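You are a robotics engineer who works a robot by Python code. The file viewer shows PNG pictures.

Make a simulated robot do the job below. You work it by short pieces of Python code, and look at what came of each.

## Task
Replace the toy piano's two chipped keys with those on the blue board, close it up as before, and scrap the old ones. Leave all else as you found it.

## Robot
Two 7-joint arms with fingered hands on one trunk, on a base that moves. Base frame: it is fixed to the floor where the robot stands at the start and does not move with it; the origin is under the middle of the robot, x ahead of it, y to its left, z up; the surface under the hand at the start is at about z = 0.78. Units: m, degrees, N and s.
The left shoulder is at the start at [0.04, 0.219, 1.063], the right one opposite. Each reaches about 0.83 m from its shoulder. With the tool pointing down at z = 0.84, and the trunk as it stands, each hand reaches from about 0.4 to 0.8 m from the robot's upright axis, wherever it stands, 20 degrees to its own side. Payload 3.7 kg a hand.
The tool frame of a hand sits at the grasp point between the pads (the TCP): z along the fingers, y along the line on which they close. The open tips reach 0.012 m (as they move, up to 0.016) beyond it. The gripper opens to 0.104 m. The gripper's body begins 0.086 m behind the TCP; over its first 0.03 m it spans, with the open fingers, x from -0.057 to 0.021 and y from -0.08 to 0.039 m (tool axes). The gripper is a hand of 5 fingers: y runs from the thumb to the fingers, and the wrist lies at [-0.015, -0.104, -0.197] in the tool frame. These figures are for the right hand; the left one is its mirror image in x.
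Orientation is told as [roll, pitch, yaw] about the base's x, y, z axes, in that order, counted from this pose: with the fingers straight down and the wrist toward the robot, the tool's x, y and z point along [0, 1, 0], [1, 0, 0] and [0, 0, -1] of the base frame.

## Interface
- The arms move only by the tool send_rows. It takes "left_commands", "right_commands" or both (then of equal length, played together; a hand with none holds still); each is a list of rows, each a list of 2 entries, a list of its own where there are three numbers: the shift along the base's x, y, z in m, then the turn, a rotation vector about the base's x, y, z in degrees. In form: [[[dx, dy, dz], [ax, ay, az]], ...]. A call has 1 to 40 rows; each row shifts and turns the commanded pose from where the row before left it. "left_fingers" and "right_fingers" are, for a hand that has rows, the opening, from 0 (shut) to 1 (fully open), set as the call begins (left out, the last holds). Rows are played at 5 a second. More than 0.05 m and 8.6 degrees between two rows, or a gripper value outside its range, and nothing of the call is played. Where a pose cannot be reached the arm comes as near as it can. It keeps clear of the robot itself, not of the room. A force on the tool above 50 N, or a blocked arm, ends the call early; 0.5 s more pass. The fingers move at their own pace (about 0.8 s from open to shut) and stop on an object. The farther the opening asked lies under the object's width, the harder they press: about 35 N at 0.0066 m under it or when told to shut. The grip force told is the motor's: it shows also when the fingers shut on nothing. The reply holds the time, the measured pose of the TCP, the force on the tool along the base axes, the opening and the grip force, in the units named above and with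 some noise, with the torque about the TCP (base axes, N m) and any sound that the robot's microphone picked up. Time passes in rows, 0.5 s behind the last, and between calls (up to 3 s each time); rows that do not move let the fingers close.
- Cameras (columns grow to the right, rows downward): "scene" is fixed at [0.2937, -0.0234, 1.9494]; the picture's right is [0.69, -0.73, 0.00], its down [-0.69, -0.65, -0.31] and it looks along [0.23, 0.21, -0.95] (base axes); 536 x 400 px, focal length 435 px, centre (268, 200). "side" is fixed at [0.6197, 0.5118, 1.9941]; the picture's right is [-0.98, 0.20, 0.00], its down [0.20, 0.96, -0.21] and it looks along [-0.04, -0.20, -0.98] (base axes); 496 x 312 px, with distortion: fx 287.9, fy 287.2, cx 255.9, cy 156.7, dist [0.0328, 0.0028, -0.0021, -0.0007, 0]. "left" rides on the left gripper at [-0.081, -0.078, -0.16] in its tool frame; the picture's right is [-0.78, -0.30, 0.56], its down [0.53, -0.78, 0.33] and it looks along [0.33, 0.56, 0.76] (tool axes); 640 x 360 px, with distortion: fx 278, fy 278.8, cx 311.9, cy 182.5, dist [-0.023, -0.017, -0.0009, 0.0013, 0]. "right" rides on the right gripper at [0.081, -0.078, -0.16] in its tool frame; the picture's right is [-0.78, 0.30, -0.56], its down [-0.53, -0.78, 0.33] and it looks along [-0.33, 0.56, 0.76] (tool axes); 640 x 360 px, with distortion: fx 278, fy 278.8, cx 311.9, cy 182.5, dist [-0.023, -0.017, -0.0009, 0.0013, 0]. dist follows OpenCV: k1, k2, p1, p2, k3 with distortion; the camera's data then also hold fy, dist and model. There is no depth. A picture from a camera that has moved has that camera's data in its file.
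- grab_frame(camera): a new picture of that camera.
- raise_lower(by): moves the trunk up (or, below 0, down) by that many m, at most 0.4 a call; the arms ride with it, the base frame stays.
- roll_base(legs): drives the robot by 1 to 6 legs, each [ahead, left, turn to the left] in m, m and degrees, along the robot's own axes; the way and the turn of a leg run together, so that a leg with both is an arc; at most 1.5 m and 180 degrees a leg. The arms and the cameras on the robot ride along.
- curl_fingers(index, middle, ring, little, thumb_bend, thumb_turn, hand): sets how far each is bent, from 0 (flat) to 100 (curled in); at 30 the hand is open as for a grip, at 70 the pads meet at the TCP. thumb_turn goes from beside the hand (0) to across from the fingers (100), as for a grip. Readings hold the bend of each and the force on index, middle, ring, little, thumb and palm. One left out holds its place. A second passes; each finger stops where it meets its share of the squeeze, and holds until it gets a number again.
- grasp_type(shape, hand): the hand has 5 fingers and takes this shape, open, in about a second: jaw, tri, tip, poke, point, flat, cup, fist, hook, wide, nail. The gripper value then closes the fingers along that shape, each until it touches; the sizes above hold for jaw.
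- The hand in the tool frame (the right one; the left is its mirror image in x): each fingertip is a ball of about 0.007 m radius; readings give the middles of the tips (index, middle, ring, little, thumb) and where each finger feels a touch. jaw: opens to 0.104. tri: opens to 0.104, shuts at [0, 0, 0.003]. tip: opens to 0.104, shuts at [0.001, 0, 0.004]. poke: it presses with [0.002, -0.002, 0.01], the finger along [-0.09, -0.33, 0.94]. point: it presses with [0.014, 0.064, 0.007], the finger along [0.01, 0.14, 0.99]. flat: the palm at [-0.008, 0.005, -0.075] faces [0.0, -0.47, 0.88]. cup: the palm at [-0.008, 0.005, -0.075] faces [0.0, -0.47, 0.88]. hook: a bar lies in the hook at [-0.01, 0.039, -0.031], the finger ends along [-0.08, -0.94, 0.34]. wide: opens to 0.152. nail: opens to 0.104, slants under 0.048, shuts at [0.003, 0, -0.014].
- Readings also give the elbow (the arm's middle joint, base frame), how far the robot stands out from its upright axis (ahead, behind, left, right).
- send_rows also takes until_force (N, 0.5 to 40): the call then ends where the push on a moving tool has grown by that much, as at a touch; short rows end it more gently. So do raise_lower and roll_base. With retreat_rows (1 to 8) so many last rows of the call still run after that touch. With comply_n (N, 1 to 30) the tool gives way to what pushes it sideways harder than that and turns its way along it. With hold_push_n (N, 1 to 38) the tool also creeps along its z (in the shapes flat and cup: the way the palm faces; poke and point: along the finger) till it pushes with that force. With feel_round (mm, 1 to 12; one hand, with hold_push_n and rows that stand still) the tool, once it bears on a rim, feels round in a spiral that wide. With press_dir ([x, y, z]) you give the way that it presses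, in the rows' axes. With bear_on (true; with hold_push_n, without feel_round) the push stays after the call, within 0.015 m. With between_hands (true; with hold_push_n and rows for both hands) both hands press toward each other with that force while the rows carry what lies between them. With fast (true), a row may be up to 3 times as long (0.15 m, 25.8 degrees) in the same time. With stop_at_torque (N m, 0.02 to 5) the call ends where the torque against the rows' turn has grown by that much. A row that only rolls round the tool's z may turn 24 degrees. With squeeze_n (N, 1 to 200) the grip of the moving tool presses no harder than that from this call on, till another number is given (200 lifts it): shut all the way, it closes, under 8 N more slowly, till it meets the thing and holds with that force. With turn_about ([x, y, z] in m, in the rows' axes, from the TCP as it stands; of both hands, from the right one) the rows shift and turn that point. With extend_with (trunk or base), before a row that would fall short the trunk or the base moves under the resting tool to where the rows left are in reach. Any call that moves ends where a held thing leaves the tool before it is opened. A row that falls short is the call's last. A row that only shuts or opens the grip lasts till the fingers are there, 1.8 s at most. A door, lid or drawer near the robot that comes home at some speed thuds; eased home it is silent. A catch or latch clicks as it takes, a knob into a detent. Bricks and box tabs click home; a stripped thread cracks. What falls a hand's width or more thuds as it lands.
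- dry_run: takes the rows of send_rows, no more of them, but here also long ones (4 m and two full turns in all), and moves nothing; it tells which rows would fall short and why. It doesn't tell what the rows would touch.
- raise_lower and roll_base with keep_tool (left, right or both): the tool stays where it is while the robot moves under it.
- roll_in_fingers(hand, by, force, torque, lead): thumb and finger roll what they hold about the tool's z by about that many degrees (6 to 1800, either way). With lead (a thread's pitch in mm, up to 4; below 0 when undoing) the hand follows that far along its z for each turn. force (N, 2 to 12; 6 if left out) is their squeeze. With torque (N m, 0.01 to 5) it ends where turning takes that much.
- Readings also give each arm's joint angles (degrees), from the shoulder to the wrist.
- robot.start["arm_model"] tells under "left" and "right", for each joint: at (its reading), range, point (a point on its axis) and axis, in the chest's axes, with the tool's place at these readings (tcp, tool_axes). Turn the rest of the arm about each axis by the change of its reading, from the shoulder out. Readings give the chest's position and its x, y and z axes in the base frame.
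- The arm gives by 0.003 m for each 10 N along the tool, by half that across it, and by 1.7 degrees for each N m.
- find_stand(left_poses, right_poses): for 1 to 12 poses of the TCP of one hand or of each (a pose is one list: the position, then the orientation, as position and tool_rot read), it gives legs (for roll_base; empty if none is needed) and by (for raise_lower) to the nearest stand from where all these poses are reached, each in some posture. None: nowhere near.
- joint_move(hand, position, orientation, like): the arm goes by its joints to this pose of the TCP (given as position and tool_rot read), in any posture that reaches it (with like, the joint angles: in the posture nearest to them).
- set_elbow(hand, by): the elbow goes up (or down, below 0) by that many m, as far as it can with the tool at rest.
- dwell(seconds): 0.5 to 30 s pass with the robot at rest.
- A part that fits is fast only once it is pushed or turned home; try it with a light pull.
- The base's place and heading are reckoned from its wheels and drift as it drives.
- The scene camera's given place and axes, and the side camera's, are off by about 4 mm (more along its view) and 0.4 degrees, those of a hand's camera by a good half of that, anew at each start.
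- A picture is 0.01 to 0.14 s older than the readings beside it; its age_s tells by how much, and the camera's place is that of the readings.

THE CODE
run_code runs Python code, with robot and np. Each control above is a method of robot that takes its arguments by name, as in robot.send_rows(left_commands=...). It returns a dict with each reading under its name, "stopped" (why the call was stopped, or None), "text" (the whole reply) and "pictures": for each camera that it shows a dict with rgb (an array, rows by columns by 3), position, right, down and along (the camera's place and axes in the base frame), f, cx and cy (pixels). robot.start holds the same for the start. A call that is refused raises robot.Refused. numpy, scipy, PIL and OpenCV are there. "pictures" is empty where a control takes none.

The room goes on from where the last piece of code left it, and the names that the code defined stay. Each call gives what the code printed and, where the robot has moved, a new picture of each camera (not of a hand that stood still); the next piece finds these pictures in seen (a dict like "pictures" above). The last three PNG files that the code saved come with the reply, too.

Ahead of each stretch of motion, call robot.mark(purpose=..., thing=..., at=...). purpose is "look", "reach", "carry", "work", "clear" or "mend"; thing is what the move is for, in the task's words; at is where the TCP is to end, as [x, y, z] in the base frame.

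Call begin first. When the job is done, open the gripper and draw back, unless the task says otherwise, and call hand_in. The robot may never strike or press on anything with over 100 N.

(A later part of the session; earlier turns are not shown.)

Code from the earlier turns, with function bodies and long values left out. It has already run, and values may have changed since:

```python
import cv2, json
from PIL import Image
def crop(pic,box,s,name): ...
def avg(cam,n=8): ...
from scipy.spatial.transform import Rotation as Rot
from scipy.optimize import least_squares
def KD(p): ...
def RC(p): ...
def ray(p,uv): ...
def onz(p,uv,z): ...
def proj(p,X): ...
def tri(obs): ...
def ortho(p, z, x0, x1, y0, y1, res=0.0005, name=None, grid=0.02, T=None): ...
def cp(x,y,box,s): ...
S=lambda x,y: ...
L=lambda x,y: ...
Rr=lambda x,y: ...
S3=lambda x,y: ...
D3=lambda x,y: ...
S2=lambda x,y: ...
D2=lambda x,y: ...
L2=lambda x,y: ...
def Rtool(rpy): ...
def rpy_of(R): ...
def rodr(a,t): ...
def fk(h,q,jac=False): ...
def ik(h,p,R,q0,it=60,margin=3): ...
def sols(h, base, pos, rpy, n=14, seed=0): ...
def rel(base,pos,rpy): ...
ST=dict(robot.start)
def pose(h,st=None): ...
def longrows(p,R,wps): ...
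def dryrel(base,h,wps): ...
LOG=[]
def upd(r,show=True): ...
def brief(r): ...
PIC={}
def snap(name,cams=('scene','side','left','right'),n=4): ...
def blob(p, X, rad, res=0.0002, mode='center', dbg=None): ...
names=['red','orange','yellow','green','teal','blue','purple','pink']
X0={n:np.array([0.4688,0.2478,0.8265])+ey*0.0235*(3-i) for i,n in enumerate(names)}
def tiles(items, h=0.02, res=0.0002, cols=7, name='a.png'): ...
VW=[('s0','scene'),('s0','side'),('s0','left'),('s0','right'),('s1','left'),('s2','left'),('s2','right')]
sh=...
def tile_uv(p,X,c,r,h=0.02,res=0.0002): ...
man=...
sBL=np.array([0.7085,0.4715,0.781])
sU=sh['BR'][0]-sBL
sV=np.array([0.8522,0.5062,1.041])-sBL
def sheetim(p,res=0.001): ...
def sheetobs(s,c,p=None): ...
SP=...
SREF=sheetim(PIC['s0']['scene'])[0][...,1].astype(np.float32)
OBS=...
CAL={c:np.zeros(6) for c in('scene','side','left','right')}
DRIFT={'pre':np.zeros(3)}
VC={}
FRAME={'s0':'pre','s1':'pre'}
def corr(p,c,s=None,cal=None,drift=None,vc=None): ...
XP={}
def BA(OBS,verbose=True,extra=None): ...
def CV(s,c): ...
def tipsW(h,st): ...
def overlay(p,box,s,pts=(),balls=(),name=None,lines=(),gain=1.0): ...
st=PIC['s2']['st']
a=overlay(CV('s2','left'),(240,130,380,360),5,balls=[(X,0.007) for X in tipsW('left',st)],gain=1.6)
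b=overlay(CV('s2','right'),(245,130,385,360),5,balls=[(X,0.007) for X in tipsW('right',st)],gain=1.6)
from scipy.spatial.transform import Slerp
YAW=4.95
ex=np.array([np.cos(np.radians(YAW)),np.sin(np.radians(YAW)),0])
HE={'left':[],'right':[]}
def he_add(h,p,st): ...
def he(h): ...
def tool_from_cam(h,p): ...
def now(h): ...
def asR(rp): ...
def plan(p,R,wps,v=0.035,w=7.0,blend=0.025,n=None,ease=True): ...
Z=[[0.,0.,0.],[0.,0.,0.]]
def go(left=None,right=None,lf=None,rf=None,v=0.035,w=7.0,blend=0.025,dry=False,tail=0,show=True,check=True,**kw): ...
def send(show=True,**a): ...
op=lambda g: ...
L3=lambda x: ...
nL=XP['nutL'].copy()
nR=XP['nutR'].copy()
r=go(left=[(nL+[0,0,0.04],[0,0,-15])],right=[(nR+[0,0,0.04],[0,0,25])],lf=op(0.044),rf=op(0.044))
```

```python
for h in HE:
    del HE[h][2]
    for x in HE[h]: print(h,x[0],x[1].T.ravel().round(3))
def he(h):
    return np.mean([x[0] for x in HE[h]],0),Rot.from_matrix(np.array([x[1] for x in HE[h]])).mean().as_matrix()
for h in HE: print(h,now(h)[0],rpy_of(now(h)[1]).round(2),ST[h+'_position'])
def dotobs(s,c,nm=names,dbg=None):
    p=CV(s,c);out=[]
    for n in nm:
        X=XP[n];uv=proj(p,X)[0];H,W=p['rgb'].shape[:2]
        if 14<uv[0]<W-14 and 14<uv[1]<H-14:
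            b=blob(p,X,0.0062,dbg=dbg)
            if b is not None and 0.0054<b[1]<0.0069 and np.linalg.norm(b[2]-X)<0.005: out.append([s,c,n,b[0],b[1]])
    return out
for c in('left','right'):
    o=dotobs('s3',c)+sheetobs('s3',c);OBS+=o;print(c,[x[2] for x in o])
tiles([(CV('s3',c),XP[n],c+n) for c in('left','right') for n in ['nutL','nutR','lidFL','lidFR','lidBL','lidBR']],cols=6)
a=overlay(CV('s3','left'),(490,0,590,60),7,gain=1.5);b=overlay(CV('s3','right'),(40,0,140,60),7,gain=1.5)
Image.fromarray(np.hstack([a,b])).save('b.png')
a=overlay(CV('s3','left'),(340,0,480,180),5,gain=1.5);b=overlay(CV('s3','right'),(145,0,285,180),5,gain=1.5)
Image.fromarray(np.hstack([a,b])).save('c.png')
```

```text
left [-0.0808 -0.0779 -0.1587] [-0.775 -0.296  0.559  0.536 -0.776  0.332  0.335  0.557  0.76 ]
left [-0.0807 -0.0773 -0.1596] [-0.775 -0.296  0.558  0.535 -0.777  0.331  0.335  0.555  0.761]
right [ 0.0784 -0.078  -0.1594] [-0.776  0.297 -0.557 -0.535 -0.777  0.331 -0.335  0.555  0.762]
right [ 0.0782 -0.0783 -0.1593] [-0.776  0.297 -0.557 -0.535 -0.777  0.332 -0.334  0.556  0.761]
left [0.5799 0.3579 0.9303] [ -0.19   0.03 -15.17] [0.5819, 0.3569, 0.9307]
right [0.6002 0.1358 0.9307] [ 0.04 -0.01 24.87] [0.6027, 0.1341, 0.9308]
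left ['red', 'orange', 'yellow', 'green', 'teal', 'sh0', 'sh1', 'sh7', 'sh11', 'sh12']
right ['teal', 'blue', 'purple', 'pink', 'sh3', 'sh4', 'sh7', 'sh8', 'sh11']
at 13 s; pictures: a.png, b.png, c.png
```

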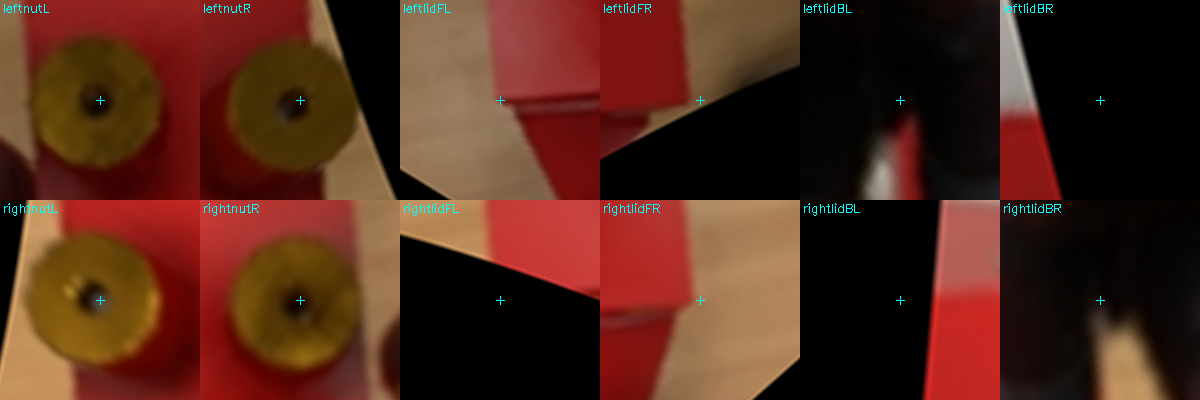

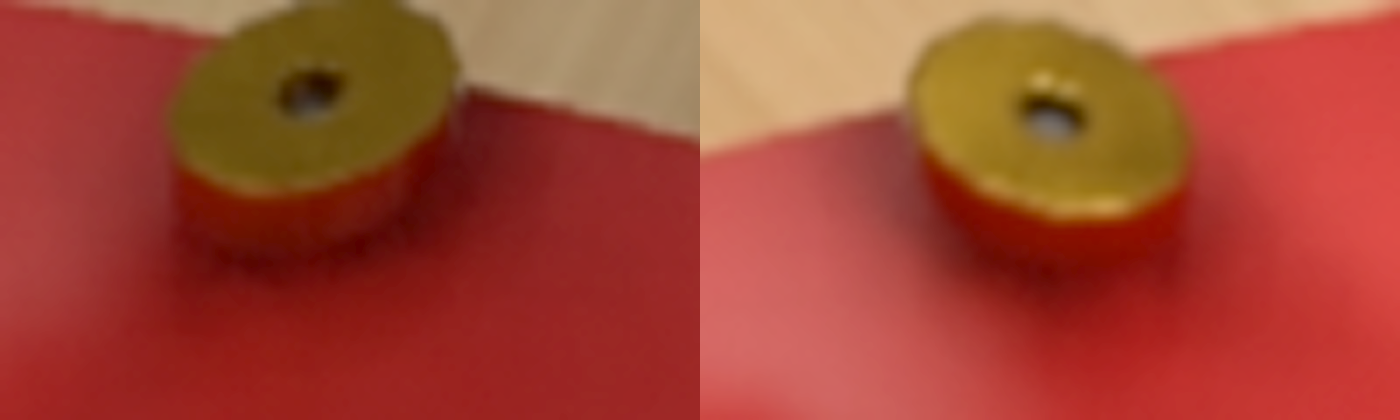

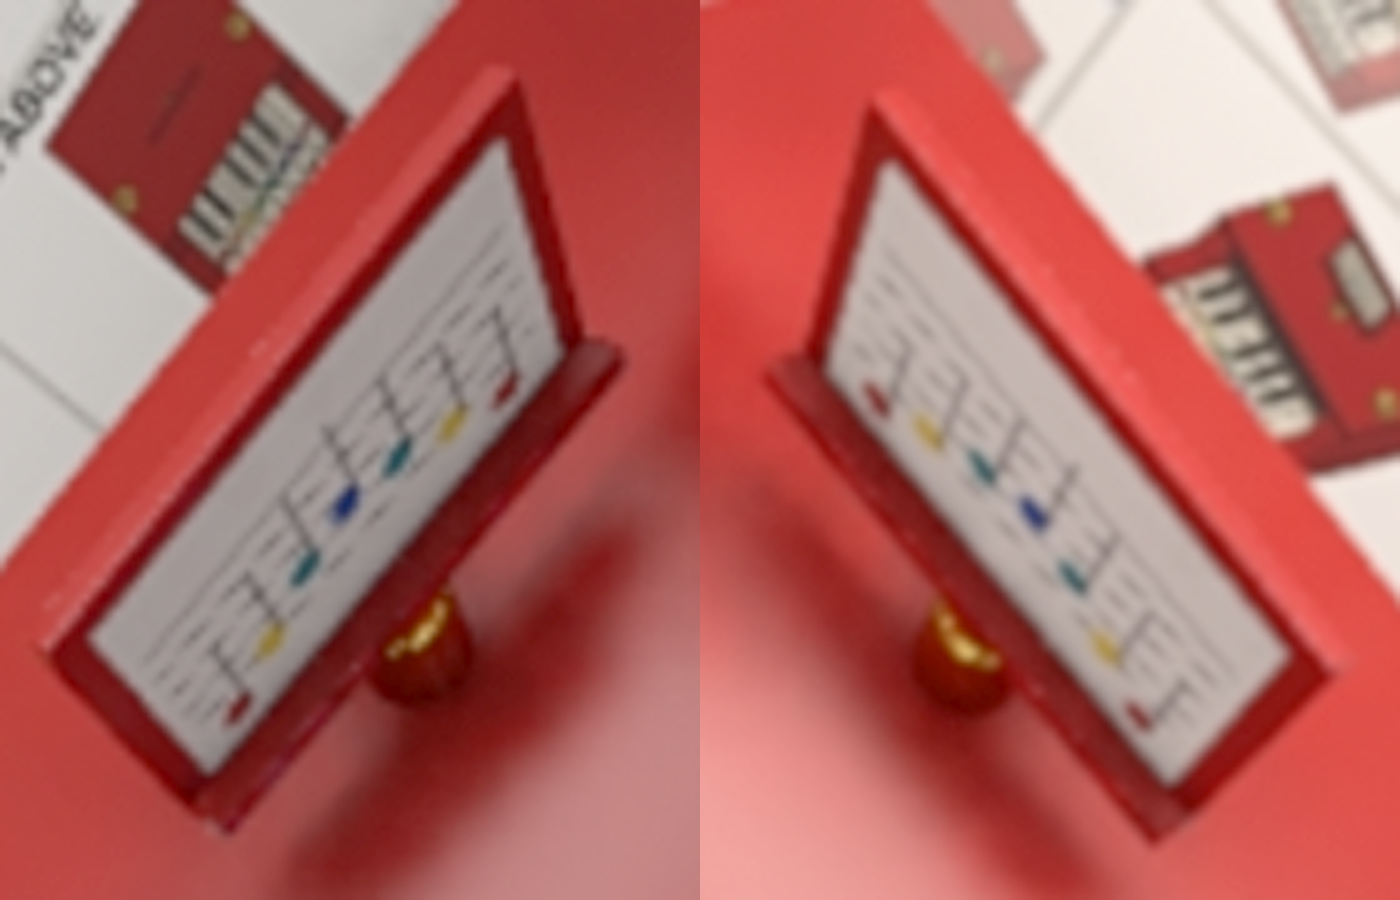

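```python
for i in range(3):
    r=upd(robot.dwell(seconds=0.5),False)
    print(r['clock'],r['robot x, y, heading'],r['chest position'],r['chest axes'][2])
    for h in HE:
        p,R=now(h);pf,Rf,_=fk(h,r[h+'_joint angles']);Rc=np.array(r['chest axes']).T
        print('  ',h,p,rpy_of(R).round(2),r[h+'_position'],r[h+'_tool_rot'],Rc@pf+r['chest position'])
print(r['text'])
```

```text
13.8 [0.1218, 0.1073, 3.7] [0.1261, 0.1119, 1.0692] [0.0017, 0.0011, 1.0]
   left [0.58   0.3579 0.9302] [ -0.18   0.05 -15.2 ] [0.5819, 0.3569, 0.9305] [-0.2, -0.1, -15.2] [0.5804 0.3568 0.9326]
   right [0.6003 0.1357 0.9308] [ 0.04 -0.   24.87] [0.6027, 0.134, 0.9309] [0.1, 0.0, 25.0] [0.6022 0.1331 0.9311]
14.3 [0.1218, 0.1073, 3.7] [0.1261, 0.1119, 1.0692] [0.0017, 0.0011, 1.0]
   left [0.58   0.3579 0.9301] [ -0.18   0.06 -15.2 ] [0.5819, 0.3568, 0.9305] [-0.2, -0.1, -15.2] [0.5804 0.3568 0.9326]
   right [0.6003 0.1357 0.9308] [ 0.04  0.   24.87] [0.6027, 0.134, 0.9308] [0.1, 0.0, 25.0] [0.6022 0.1331 0.9311]
14.8 [0.1218, 0.1073, 3.7] [0.1261, 0.1119, 1.0692] [0.0017, 0.0011, 1.0]
   left [0.58   0.3579 0.9301] [ -0.18   0.06 -15.2 ] [0.5819, 0.3569, 0.9305] [-0.2, -0.1, -15.2] [0.5804 0.3568 0.9326]
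   right [0.6003 0.1357 0.9308] [ 0.04 -0.   24.87] [0.6027, 0.134, 0.9308] [0.1, 0.0, 25.0] [0.6022 0.1331 0.9311]
clock: 14.8
left_position: [0.5819, 0.3569, 0.9305]
left_tool_rot: [-0.2, -0.1, -15.2]
left_contact_force: [-0.4, 0.6, 0.3]
left_mean force: [0.23, 0.42, -0.15]
left_torque: [-0.01, -0.02, 0.02]
left_finger_gap: 0.0413
left_gripper_force: 0.1
left_shape: tip
left_bend: [53.0, 93.0, 95.0, 96.0, 54.0, 100.0]
left_finger forces: [0.0, 0.0, 0.0, 0.0, 0.0, 0.0]
left_fingertips: [[0.0002, 0.0295, 0.0038], [0.0092, -0.0036, -0.0469], [0.0245, -0.0068, -0.0546], [0.0366, -0.008, -0.0612], [0.0002, -0.0297, 0.0033]]
left_joint angles: [73.9, 60.0, -58.1, 119.0, 69.4, -79.4, 36.3]
left_elbow: [0.3024, 0.6062, 1.0326]
right_position: [0.6027, 0.134, 0.9308]
right_tool_rot: [0.1, 0.0, 25.0]
right_contact_force: [-0.3, -0.3, 0.6]
right_mean force: [-0.16, 0.01, -0.3]
right_torque: [-0.02, -0.01, 0.01]
right_finger_gap: 0.0427
right_gripper_force: 0.1
right_shape: tip
right_bend: [53.0, 93.0, 95.0, 96.0, 54.0, 100.0]
right_finger forces: [0.1, 0.0, 0.0, 0.0, 0.0, 0.1]
right_fingertips: [[-0.0002, 0.0291, 0.0038], [-0.01, -0.0043, -0.0466], [-0.0249, -0.0067, -0.0547], [-0.0368, -0.008, -0.0616], [0.0004, -0.0304, 0.0032]]
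right_joint angles: [93.8, 27.2, -83.2, 109.7, -116.7, 79.2, -117.0]
right_elbow: [0.4771, -0.2119, 1.0904]
trunk travel left (down, up): [-0.305, 0.166]
robot x, y, heading: [0.1218, 0.1073, 3.7]
stands out: [0.528, 0.395, 0.561, 0.407]
chest position: [0.1261, 0.1119, 1.0692]
chest axes: [[0.9978, 0.0663, -0.0018], [-0.0663, 0.9978, -0.001], [0.0017, 0.0011, 1.0]]
stops so far: 1
at 15 s; pictures: scene, side
```

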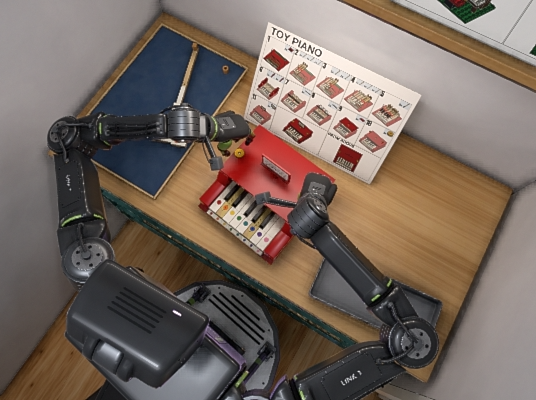

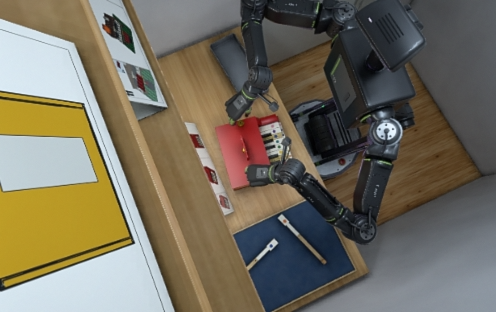

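```python
def addman(s,c,d,**k):
    for n,m in d.items(): OBS.append([s,c,n,tile_uv(CV(s,c),XP[n],*m,**k),0])
addman('s3','left',{'nutL':(96,101),'nutR':(93,104),'lidFL':(97,102),'lidFR':(91,104)})
addman('s3','right',{'nutL':(93,99),'nutR':(96,102),'lidFR':(93,104)})
BA(OBS)
print({k:((v[:3]*1e3).round(2),np.degrees(v[3:]).round(2)) for k,v in VC.items()})
import copy
sav=copy.deepcopy((CAL,DRIFT,VC,XP));keep={}
for s in ('s0','s1','s2','s3'):
    for h in HE:
        keep[s,h]=PIC[s][h];q=dict(PIC[s][h]);t,R=pose(h,PIC[s]['st']);tc,Rc=he(h);q['position']=t+R@tc;q['right'],q['down'],q['along']=(R@Rc).T;PIC[s][h]=q
print('--- with readings');BA(OBS)
print({k:((v[:3]*1e3).round(2),np.degrees(v[3:]).round(2)) for k,v in VC.items()})
for (s,h),q in keep.items(): PIC[s][h]=q
CAL,DRIFT,VC,XP=sav
```

```text
scene [2.7 1.3 1.9] [0.13 0.15 0.14]
side [ 0.4 -0.2  4.8] [ 0.03 -0.05 -0.15]
left [1.1 0.5 0.4] [ 0.08 -0.07 -0.04]
right [ 0.5 -2.1 -3.8] [ 0.2  -0.05  0.21]
drift {'pre': array([-1.1, -2.2,  2.7])}
('s0', 'left') 22 rms 0.08 max 0.33
('s0', 'right') 10 rms 0.13 max 0.26
('s0', 'scene') 29 rms 0.10 max 0.32
('s0', 'side') 13 rms 0.10 max 0.38
('s1', 'left') 19 rms 0.12 max 0.30
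('s2', 'left') 17 rms 0.09 max 0.23
('s2', 'right') 21 rms 0.18 max 0.84
('s3', 'left') 14 rms 0.09 max 0.25
('s3', 'right') 12 rms 0.11 max 0.36
blue [0.4687 0.2007 0.8272] [0.9 0.8 1.9]
green [0.4648 0.2475 0.8272] [0.9 0.7 1.9]
lidBL [0.6856 0.3842 0.8755] [1.1 0.9 1.9]
lidBR [0.7073 0.126  0.8754] [1.1 0.9 1.9]
lidFL [0.5167 0.3701 0.8755] [0.9 0.8 1.9]
lidFR [0.5387 0.1114 0.8754] [0.9 0.8 1.9]
nb_dot [0.5817 0.6294 0.8052] [1.3 1.3 2.4]
no_dot [0.5075 0.5476 0.8045] [1.1 1.1 2.3]
nutL [0.583  0.3582 0.8894] [0.9 0.8 1.9]
nutR [0.6022 0.1346 0.8893] [0.9 0.8 1.9]
orange [0.461  0.2943 0.8272] [0.9 0.7 2. ]
pink [0.4727 0.1537 0.8272] [0.9 0.8 2. ]
purple [0.4707 0.1773 0.8272] [0.9 0.8 2. ]
red [0.4589 0.3178 0.8272] [0.9 0.8 2. ]
teal [0.4668 0.2241 0.8272] [0.9 0.7 1.9]
yellow [0.4628 0.2709 0.8272] [0.9 0.7 1.9]
{('s0', 'left'): (array([-0.05,  0.11,  0.11]), array([ 0.03,  0.04, -0.03])), ('s0', 'right'): (array([-0.13,  0.08, -0.02]), array([0.03, 0.04, 0.03])), ('s1', 'left'): (array([ 0.21, -0.15,  0.14]), array([-0.03, -0.06,  0.04])), ('s2', 'left'): (array([-0.16,  0.23, -0.04]), array([ 0.02,  0.03, -0.08])), ('s2', 'right'): (array([ 0.03, -0.21, -0.03]), array([-0.03, -0.04, -0.11])), ('s3', 'left'): (array([ 0.03, -0.18, -0.22]), array([-0.02, -0.02,  0.07])), ('s3', 'right'): (array([0.1 , 0.09, 0.03]), array([ 0.02, -0.  ,  0.06]))}
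--- with readings
scene [2.8 1.5 1.9] [0.17 0.08 0.1 ]
side [ 0.4 -0.7  5.5] [-0.04 -0.03 -0.21]
left [ 2.1 -0.9  0.3] [ 0.05 -0.15 -0.04]
right [ 0.6 -1.6 -4.2] [ 0.36 -0.16  0.21]
drift {'pre': array([ 1. , -2.7,  2.6])}
('s0', 'left') 22 rms 0.10 max 0.37
('s0', 'right') 10 rms 0.12 max 0.29
('s0', 'scene') 29 rms 0.10 max 0.30
('s0', 'side') 13 rms 0.10 max 0.39
('s1', 'left') 19 rms 0.12 max 0.39
('s2', 'left') 17 rms 0.08 max 0.22
('s2', 'right') 21 rms 0.19 max 1.08
('s3', 'left') 14 rms 0.12 max 0.37
('s3', 'right') 12 rms 0.10 max 0.28
blue [0.471  0.1984 0.828 ] [0.9 0.7 2. ]
green [0.4671 0.2452 0.8279] [0.9 0.7 2. ]
lidBL [0.6879 0.3815 0.876 ] [1.1 0.9 2. ]
lidBR [0.7094 0.1235 0.876 ] [1.  0.9 2. ]
lidFL [0.5191 0.3676 0.8761] [0.9 0.8 2. ]
lidFR [0.5408 0.1092 0.876 ] [0.9 0.8 2. ]
nb_dot [0.5843 0.6266 0.8054] [1.3 1.3 2.5]
no_dot [0.5102 0.5451 0.8047] [1.1 1.1 2.3]
nutL [0.5852 0.3557 0.8899] [0.9 0.8 2. ]
nutR [0.6042 0.1323 0.8899] [0.9 0.8 2. ]
orange [0.4634 0.2919 0.8279] [0.9 0.8 2. ]
pink [0.4749 0.1514 0.8279] [0.9 0.8 2. ]
purple [0.4729 0.175  0.8279] [0.9 0.8 2. ]
red [0.4613 0.3154 0.828 ] [0.9 0.8 2. ]
teal [0.4691 0.2218 0.8279] [0.9 0.7 2. ]
yellow [0.4652 0.2686 0.8279] [0.9 0.7 2. ]
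{('s0', 'left'): (array([-0.05,  0.19,  0.09]), array([ 0.03,  0.06, -0.1 ])), ('s0', 'right'): (array([ 0.05, -0.06,  0.08]), array([-0.02, -0.04, -0.  ])), ('s1', 'left'): (array([ 0.07, -0.06, -0.1 ]), array([-0.01, -0.01,  0.04])), ('s2', 'left'): (array([ 0.27, -0.11, -0.01]), array([-0.05, -0.07, -0.  ])), ('s2', 'right'): (array([-0.04,  0.24, -0.23]), array([0.05, 0.03, 0.03])), ('s3', 'left'): (array([-0.25, -0.02,  0.02]), array([0.04, 0.01, 0.04])), ('s3', 'right'): (array([-0.  , -0.19,  0.11]), array([-0.01, -0.  , -0.02]))}
at 15 s; pictures: none, as the robot has not moved
```

```python
Mx=np.diag([-1,1,1.])
RcR=Rot.from_matrix(np.array([x[1] for x in HE['right']]+[Mx@x[1]@Mx for x in HE['left']])).mean().as_matrix()
HEN={'right':(np.array([0.081,-0.078,-0.160]),RcR),'left':(np.array([-0.081,-0.078,-0.160]),Mx@RcR@Mx)}
def he(h): return HEN[h]
def TP(s,h): return tool_from_cam(h,PIC[s][h])
def tipsS(s,h):
    p,R=TP(s,h);return p+np.array(PIC[s]['st'][h+'_fingertips'])@R.T
for s in('s0','s1','s2','s3'):
    for h in HE: print(s,h,((TP(s,h)[0]-PIC[s]['st'][h+'_position'])*1e3).round(1),(rpy_of(TP(s,h)[1])-PIC[s]['st'][h+'_tool_rot']).round(2))
for s,nm,bx in(('s0','a.png',(240,140,380,350)),('s3','b.png',(250,160,370,320))):
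    a=overlay(CV(s,'left'),bx,5,balls=[(X,0.007) for X in tipsS(s,'left')],gain=1.8)
    b=overlay(CV(s,'right'),(625-bx[2],bx[1],625-bx[0],bx[3]),5,balls=[(X,0.007) for X in tipsS(s,'right')],gain=1.8)[:,::-1]
    Image.fromarray(np.hstack([a,b])).save(nm)
```

```text
s0 left [ 0.4  0.3 -1.1] [ 0.06 -0.08 -0.05]
s0 right [-0.2 -2.6 -0.7] [ 0.01  0.07 -0.02]
s1 left [ 0.6  0.4 -0.4] [0.01 0.01 0.04]
s1 right [-0.3 -2.6 -0.8] [ 0.06 -0.    0.01]
s2 left [-1.  -0.3 -1.4] [-0.1  -0.02 -0.  ]
s2 right [-4.1 -2.1 -1.4] [0.06 0.15 0.06]
s3 left [-1.4  1.3 -1.1] [0.05 0.1  0.03]
s3 right [-1.6 -0.7 -0.8] [-0.03  0.03 -0.14]
at 15 s; pictures: a.png, b.png
```

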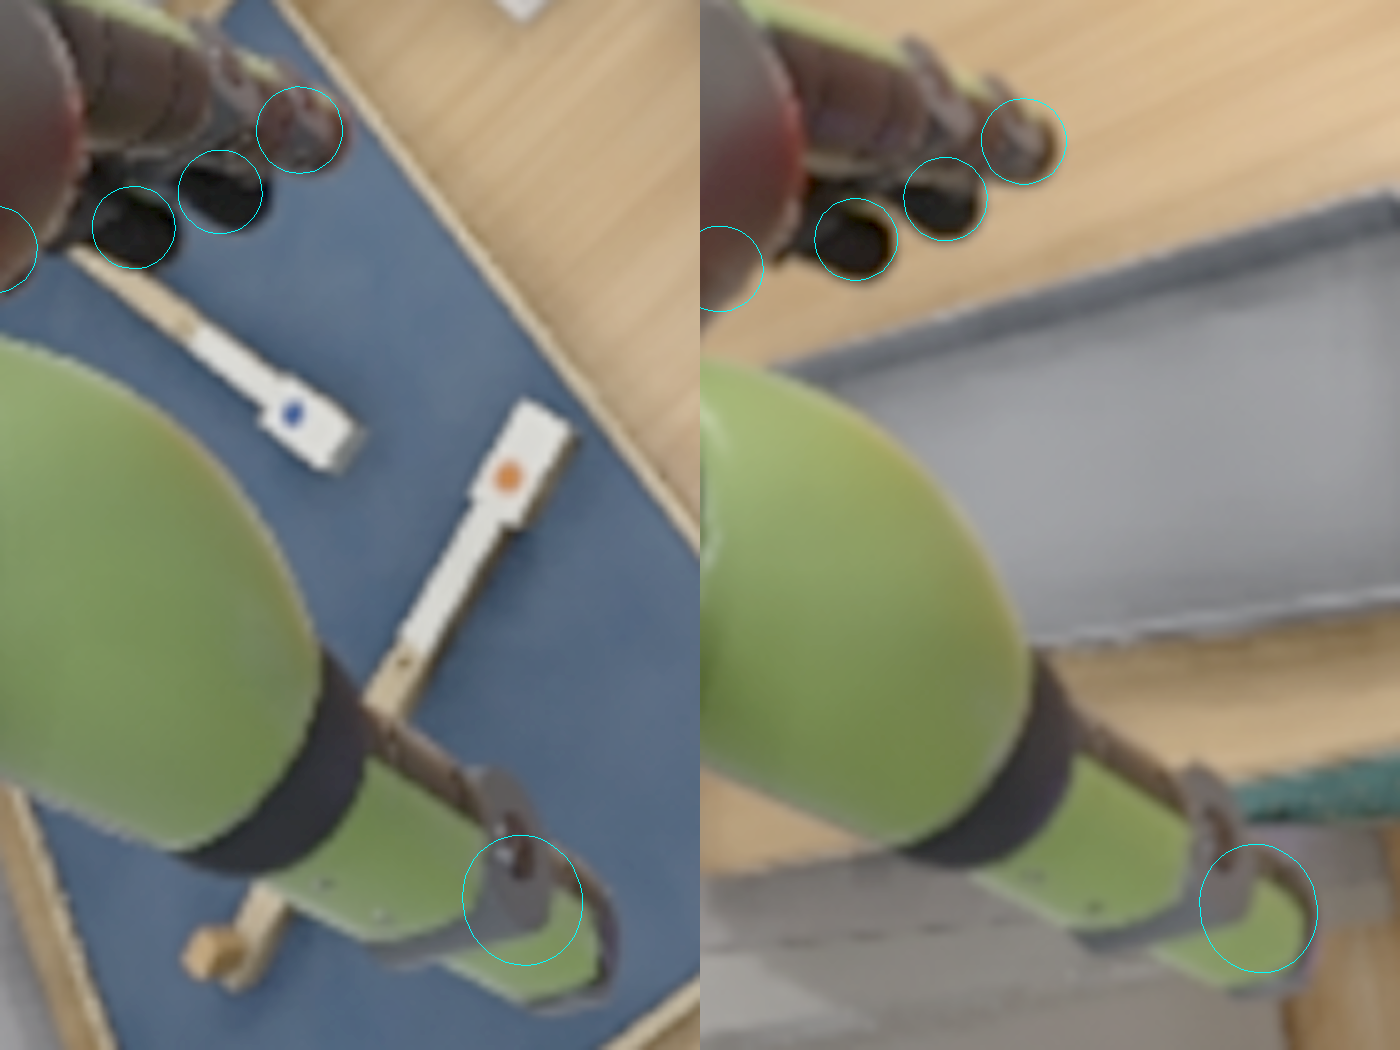

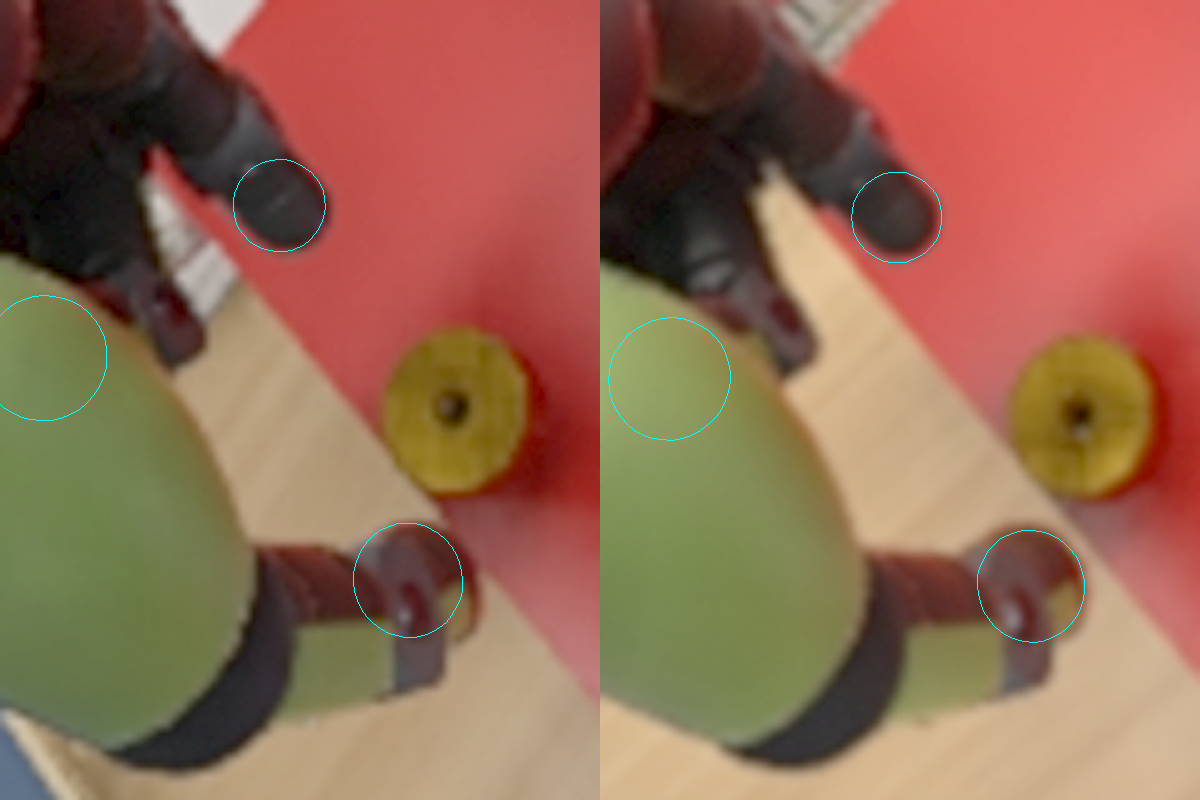

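```python
HEN['left']=(np.array([-0.0807,-0.0774,-0.1603]),HEN['left'][1]);HEN['right']=(np.array([0.0811,-0.0789,-0.1593]),HEN['right'][1])
nL=XP['nutL'].copy();nR=XP['nutR'].copy()
def circ(X,r,n=40):
    t=np.linspace(0,2*np.pi,n);return np.array(X)+r*np.stack([np.cos(t),np.sin(t),0*t],1)
a=overlay(CV('s3','left'),(490,0,590,60),7,gain=1.5,lines=[circ(nR,0.013),circ(nR-[0,0,0.010],0.013)]);b=overlay(CV('s3','right'),(40,0,140,60),7,gain=1.5,lines=[circ(nL,0.013),circ(nL-[0,0,0.010],0.013)])
Image.fromarray(np.hstack([a,b])).save('a.png')
robot.mark(purpose='reach',thing='thumb nuts of the piano lid',at=L3(nR+[0,0,-0.0005]))
r=go(left=[(nL+[0,0,-0.0005],[0,0,-15])],right=[(nR+[0,0,-0.0005],[0,0,25])],v=0.012,until_force=4)
snap('s4')
for h in HE: print(h,TP('s4',h)[0])
def handview(s,name='b.png',bx=(250,160,370,320),sc=5,hs=('left','right'),**k):
    ims=[]
    for h in hs:
        b=bx if h=='left' else (625-bx[2],bx[1],625-bx[0],bx[3])
        ims.append(overlay(CV(s,h),b,sc,balls=[(X,0.007) for X in tipsS(s,h)[[0,4]]],gain=1.6,**k))
    Image.fromarray(np.hstack(ims)).save(name)
handview('s4')
```

```text
t 17.1 stopped: None
  left [0.5846, 0.3581, 0.8897] [0.3, -0.2, -14.7] F [0.2, -0.3, 0.7] T [-0.01, -0.04, -0.02] gap 0.0413 gf 0.0 ff [0.0, 0.0, 0.0, 0.0, 0.1, 0.0] 
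     q [68.7, 60.4, -60.2, 119.5, 63.7, -74.8, 37.3] el [0.2933, 0.606, 1.0169]
  right [0.6044, 0.1353, 0.8879] [0.0, 0.1, 24.9] F [0.2, -0.2, -0.8] T [0.02, 0.0, -0.03] gap 0.0427 gf 0.0 ff [0.0, 0.1, 0.0, 0.0, 0.0, 0.0] 
     q [89.6, 27.3, -86.3, 110.4, -122.3, 76.4, -114.9] el [0.4779, -0.2165, 1.0691]
  > left joints allow a turn about the tool's z of: [190.0, -140.0]
  > right joints allow a turn about the tool's z of: [320.0, -40.0]
  > stops so far: 1
left [0.5841 0.3575 0.8899]
right [0.603  0.1347 0.8889]
at 17 s; pictures: scene, right, left, side, a.png, b.png
```

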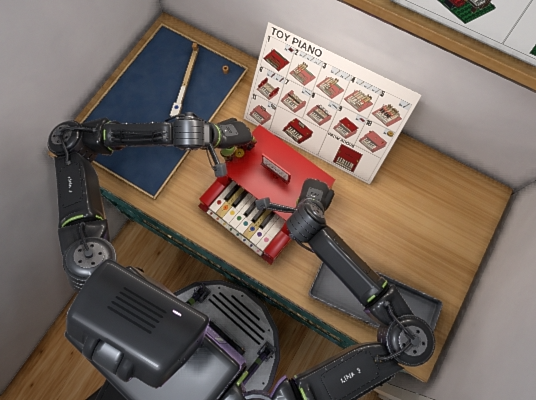

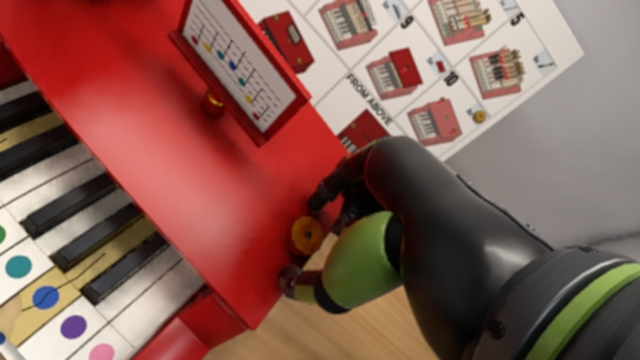

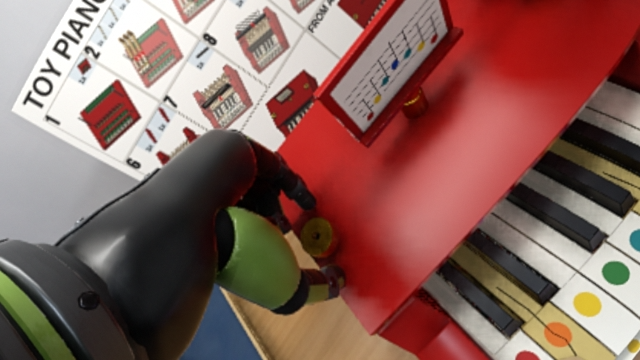

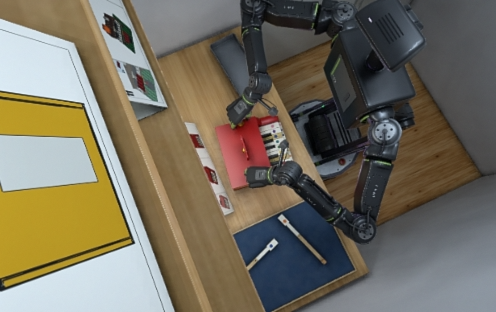

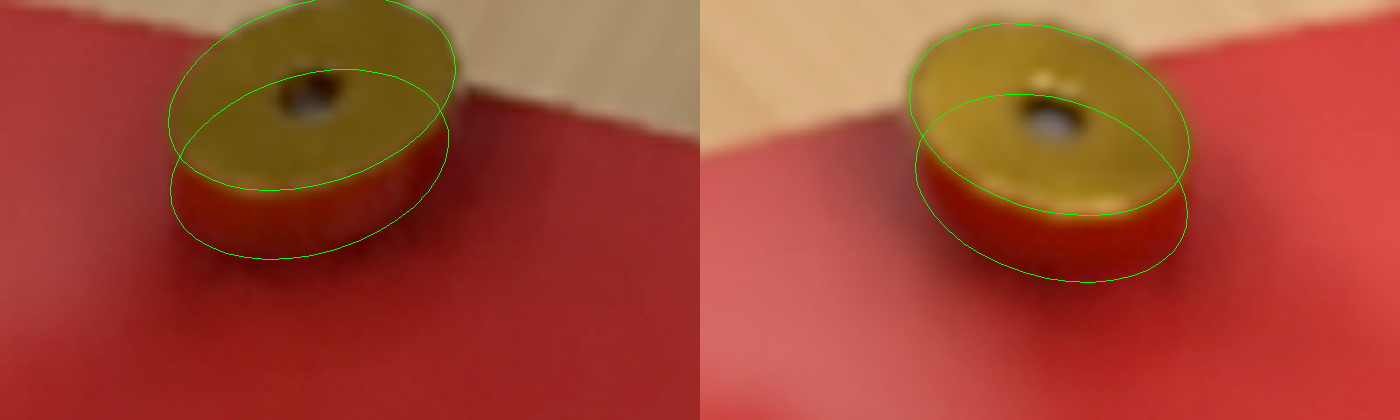

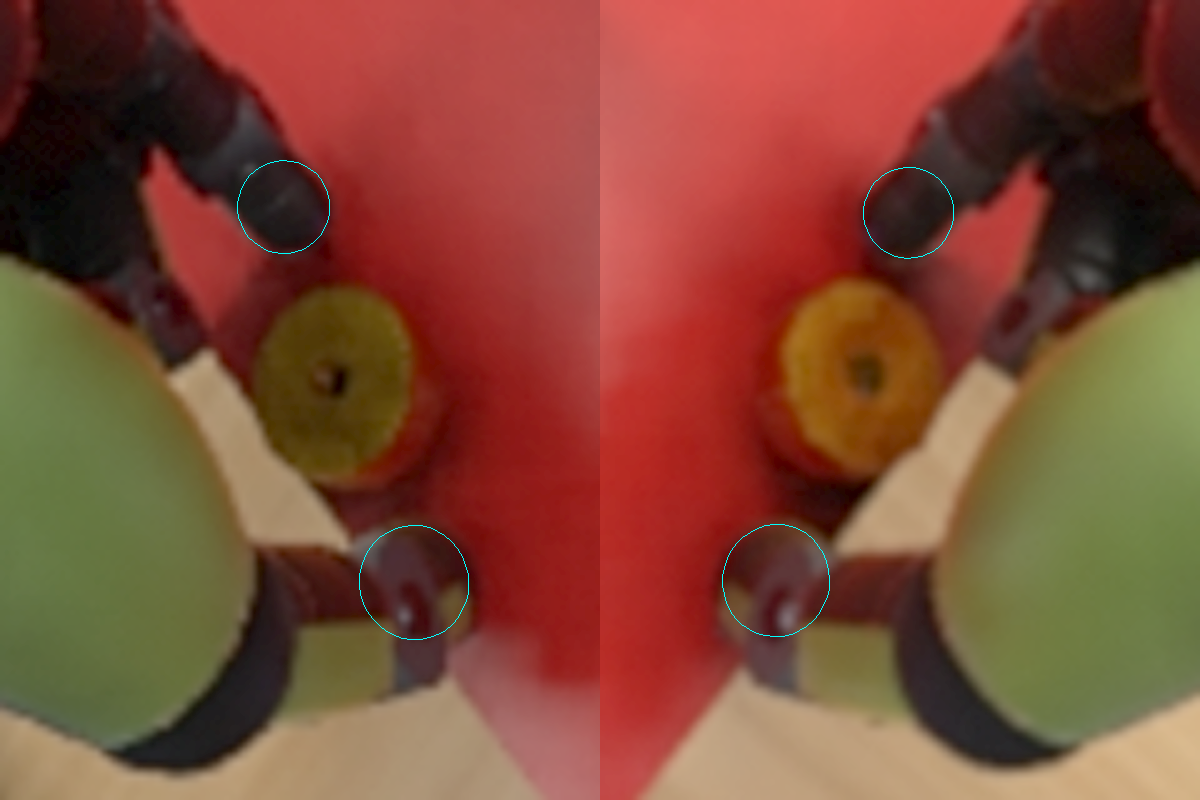

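```python
robot.mark(purpose='work',thing='right thumb nut (unscrew)',at=L3(nR))
r=upd(robot.roll_in_fingers(hand='right',by=-360,force=8,lead=-1.0))
print(r['right_fingertips'])
snap('s5',('left','right'));print(TP('s5','right')[0])
handview('s5',lines=[circ(nR,0.013),circ(nL,0.013)])
```

```text
t 49.9 stopped: None
  left [0.5847, 0.3582, 0.89] [0.2, -0.2, -14.6] F [-0.2, -0.6, -0.7] T [-0.04, 0.01, -0.02] gap 0.0413 gf 0.1 ff [0.1, 0.0, 0.0, 0.0, 0.1, 0.1] 
     q [68.7, 60.4, -60.2, 119.5, 63.7, -74.8, 37.4] el [0.2933, 0.606, 1.0169]
  right [0.6054, 0.1352, 0.8899] [-0.6, 0.1, 25.2] F [1.2, 0.3, 0.3] T [0.01, 0.01, -0.02] gap 0.0262 gf 0.0 ff [0.0, 0.0, 0.1, 0.0, 0.1, 0.0] 
     q [117.3, 21.6, -118.1, 110.1, -110.4, 51.8, -102.2] el [0.4559, -0.1865, 1.1975]
  > left_mean force: [-0.02, -0.04, 0.07]
  > right_mean force: [-0.07, 0.04, -0.15]
  > stops so far: 1
  > fingers rolled: -360.0
  > strokes: 3
[[-0.0004, 0.0212, 0.0043], [-0.009, -0.0041, -0.047], [-0.025, -0.0073, -0.056], [-0.0355, -0.0077, -0.0617], [0.0001, -0.0218, 0.0025]]
[0.6041 0.1332 0.8896]
at 50 s; pictures: scene, right, side, b.png
```

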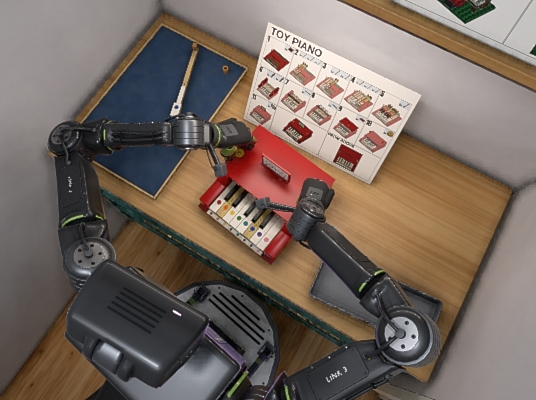

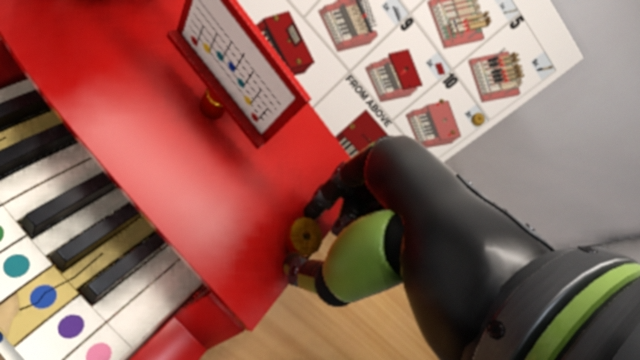

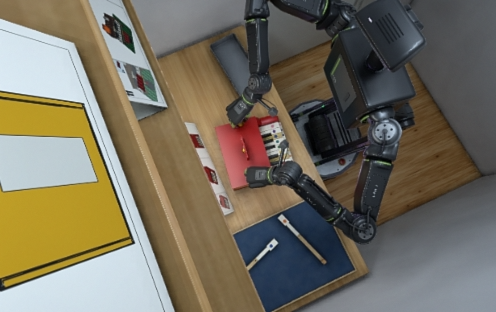

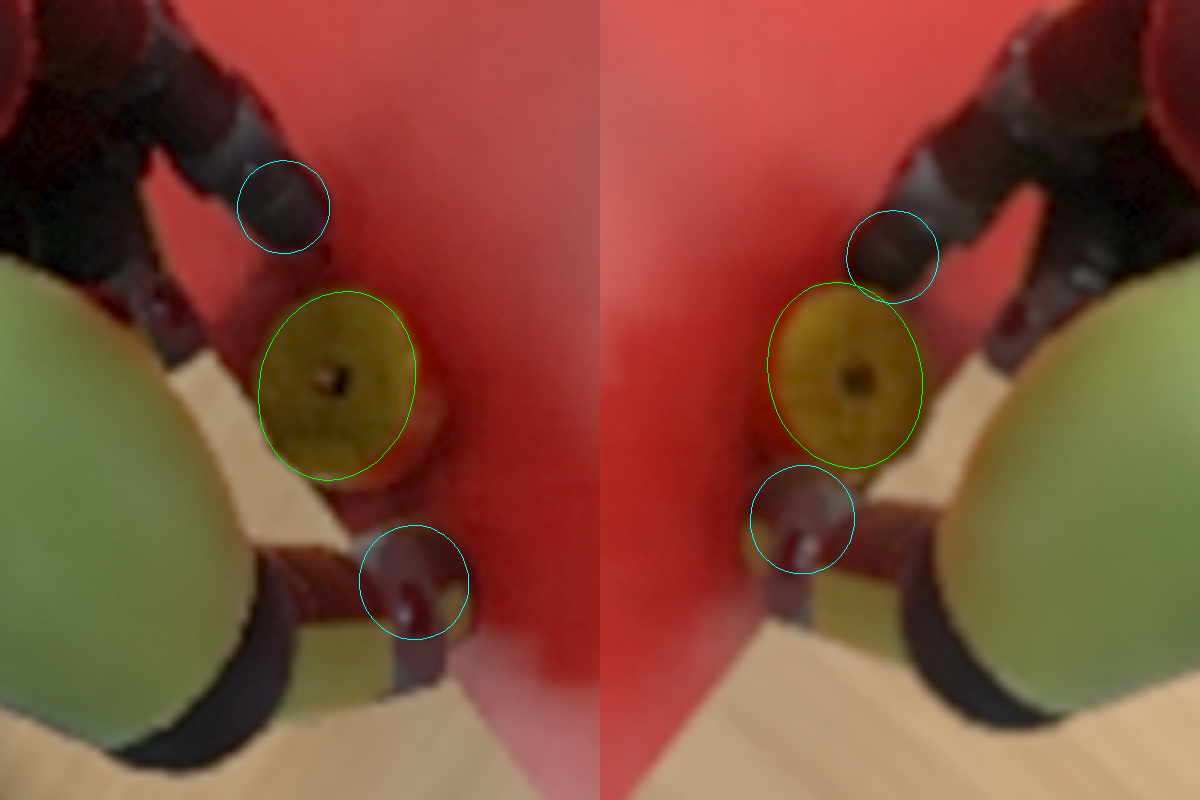

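```python
print(LOG[-1])
for s in('s4','s5'):
    for c in('left','right'):
        o=dotobs(s,c)+sheetobs(s,c,CV(s,c));print(s,c,[x[2] for x in o])
        if not(s=='s5' and c=='left'): OBS+=o
tiles([(CV(s,c),XP[n],s+c+n) for s,c,n in [('s4','left','nutL'),('s4','left','lidFL'),('s4','right','nutR'),('s4','right','lidFR'),('s5','right','nutR'),('s5','right','lidFR')]],cols=3,res=0.0001)
a=overlay(CV('s4','left'),(300,0,480,160),4);b=overlay(CV('s5','left'),(300,0,480,160),4)
Image.fromarray(np.hstack([a,b])).save('b.png')
```

```text
clock: 49.9
left_position: [0.5847, 0.3582, 0.89]
left_tool_rot: [0.2, -0.2, -14.6]
left_contact_force: [-0.2, -0.6, -0.7]
left_mean force: [-0.02, -0.04, 0.07]
left_torque: [-0.04, 0.01, -0.02]
left_finger_gap: 0.0413
left_gripper_force: 0.1
left_shape: tip
left_bend: [53.0, 93.0, 95.0, 96.0, 54.0, 100.0]
left_finger forces: [0.1, 0.0, 0.0, 0.0, 0.1, 0.1]
left_fingertips: [[0.0002, 0.0295, 0.0038], [0.0092, -0.0036, -0.0469], [0.0245, -0.0068, -0.0546], [0.0366, -0.008, -0.0612], [0.0002, -0.0297, 0.0033]]
left_joint angles: [68.7, 60.4, -60.2, 119.5, 63.7, -74.8, 37.4]
left_elbow: [0.2933, 0.606, 1.0169]
right_position: [0.6054, 0.1352, 0.8899]
right_tool_rot: [-0.6, 0.1, 25.2]
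right_contact_force: [1.2, 0.3, 0.3]
right_mean force: [-0.07, 0.04, -0.15]
right_torque: [0.01, 0.01, -0.02]
right_finger_gap: 0.0262
right_gripper_force: 0.0
right_shape: tip
right_bend: [58.0, 93.0, 95.0, 96.0, 60.0, 100.0]
right_finger forces: [0.0, 0.0, 0.1, 0.0, 0.1, 0.0]
right_fingertips: [[-0.0004, 0.0212, 0.0043], [-0.009, -0.0041, -0.047], [-0.025, -0.0073, -0.056], [-0.0355, -0.0077, -0.0617], [0.0001, -0.0218, 0.0025]]
right_joint angles: [117.3, 21.6, -118.1, 110.1, -110.4, 51.8, -102.2]
right_elbow: [0.4559, -0.1865, 1.1975]
trunk travel left (down, up): [-0.307, 0.164]
robot x, y, heading: [0.1218, 0.1073, 3.7]
stands out: [0.529, 0.395, 0.562, 0.388]
chest position: [0.126, 0.112, 1.0692]
chest axes: [[0.9978, 0.0663, -0.0017], [-0.0663, 0.9978, -0.0011], [0.0017, 0.0012, 1.0]]
stops so far: 1
fingers rolled: -360.0
strokes: 3
s4 left ['yellow', 'green', 'sh0', 'sh1', 'sh6', 'sh7']
s4 right ['teal', 'blue', 'purple', 'sh4', 'sh8', 'sh9']
s5 left ['yellow', 'green', 'sh0', 'sh1', 'sh6', 'sh7']
s5 right ['blue', 'purple', 'sh4', 'sh8', 'sh9']
at 50 s; pictures: a.png, b.png
```

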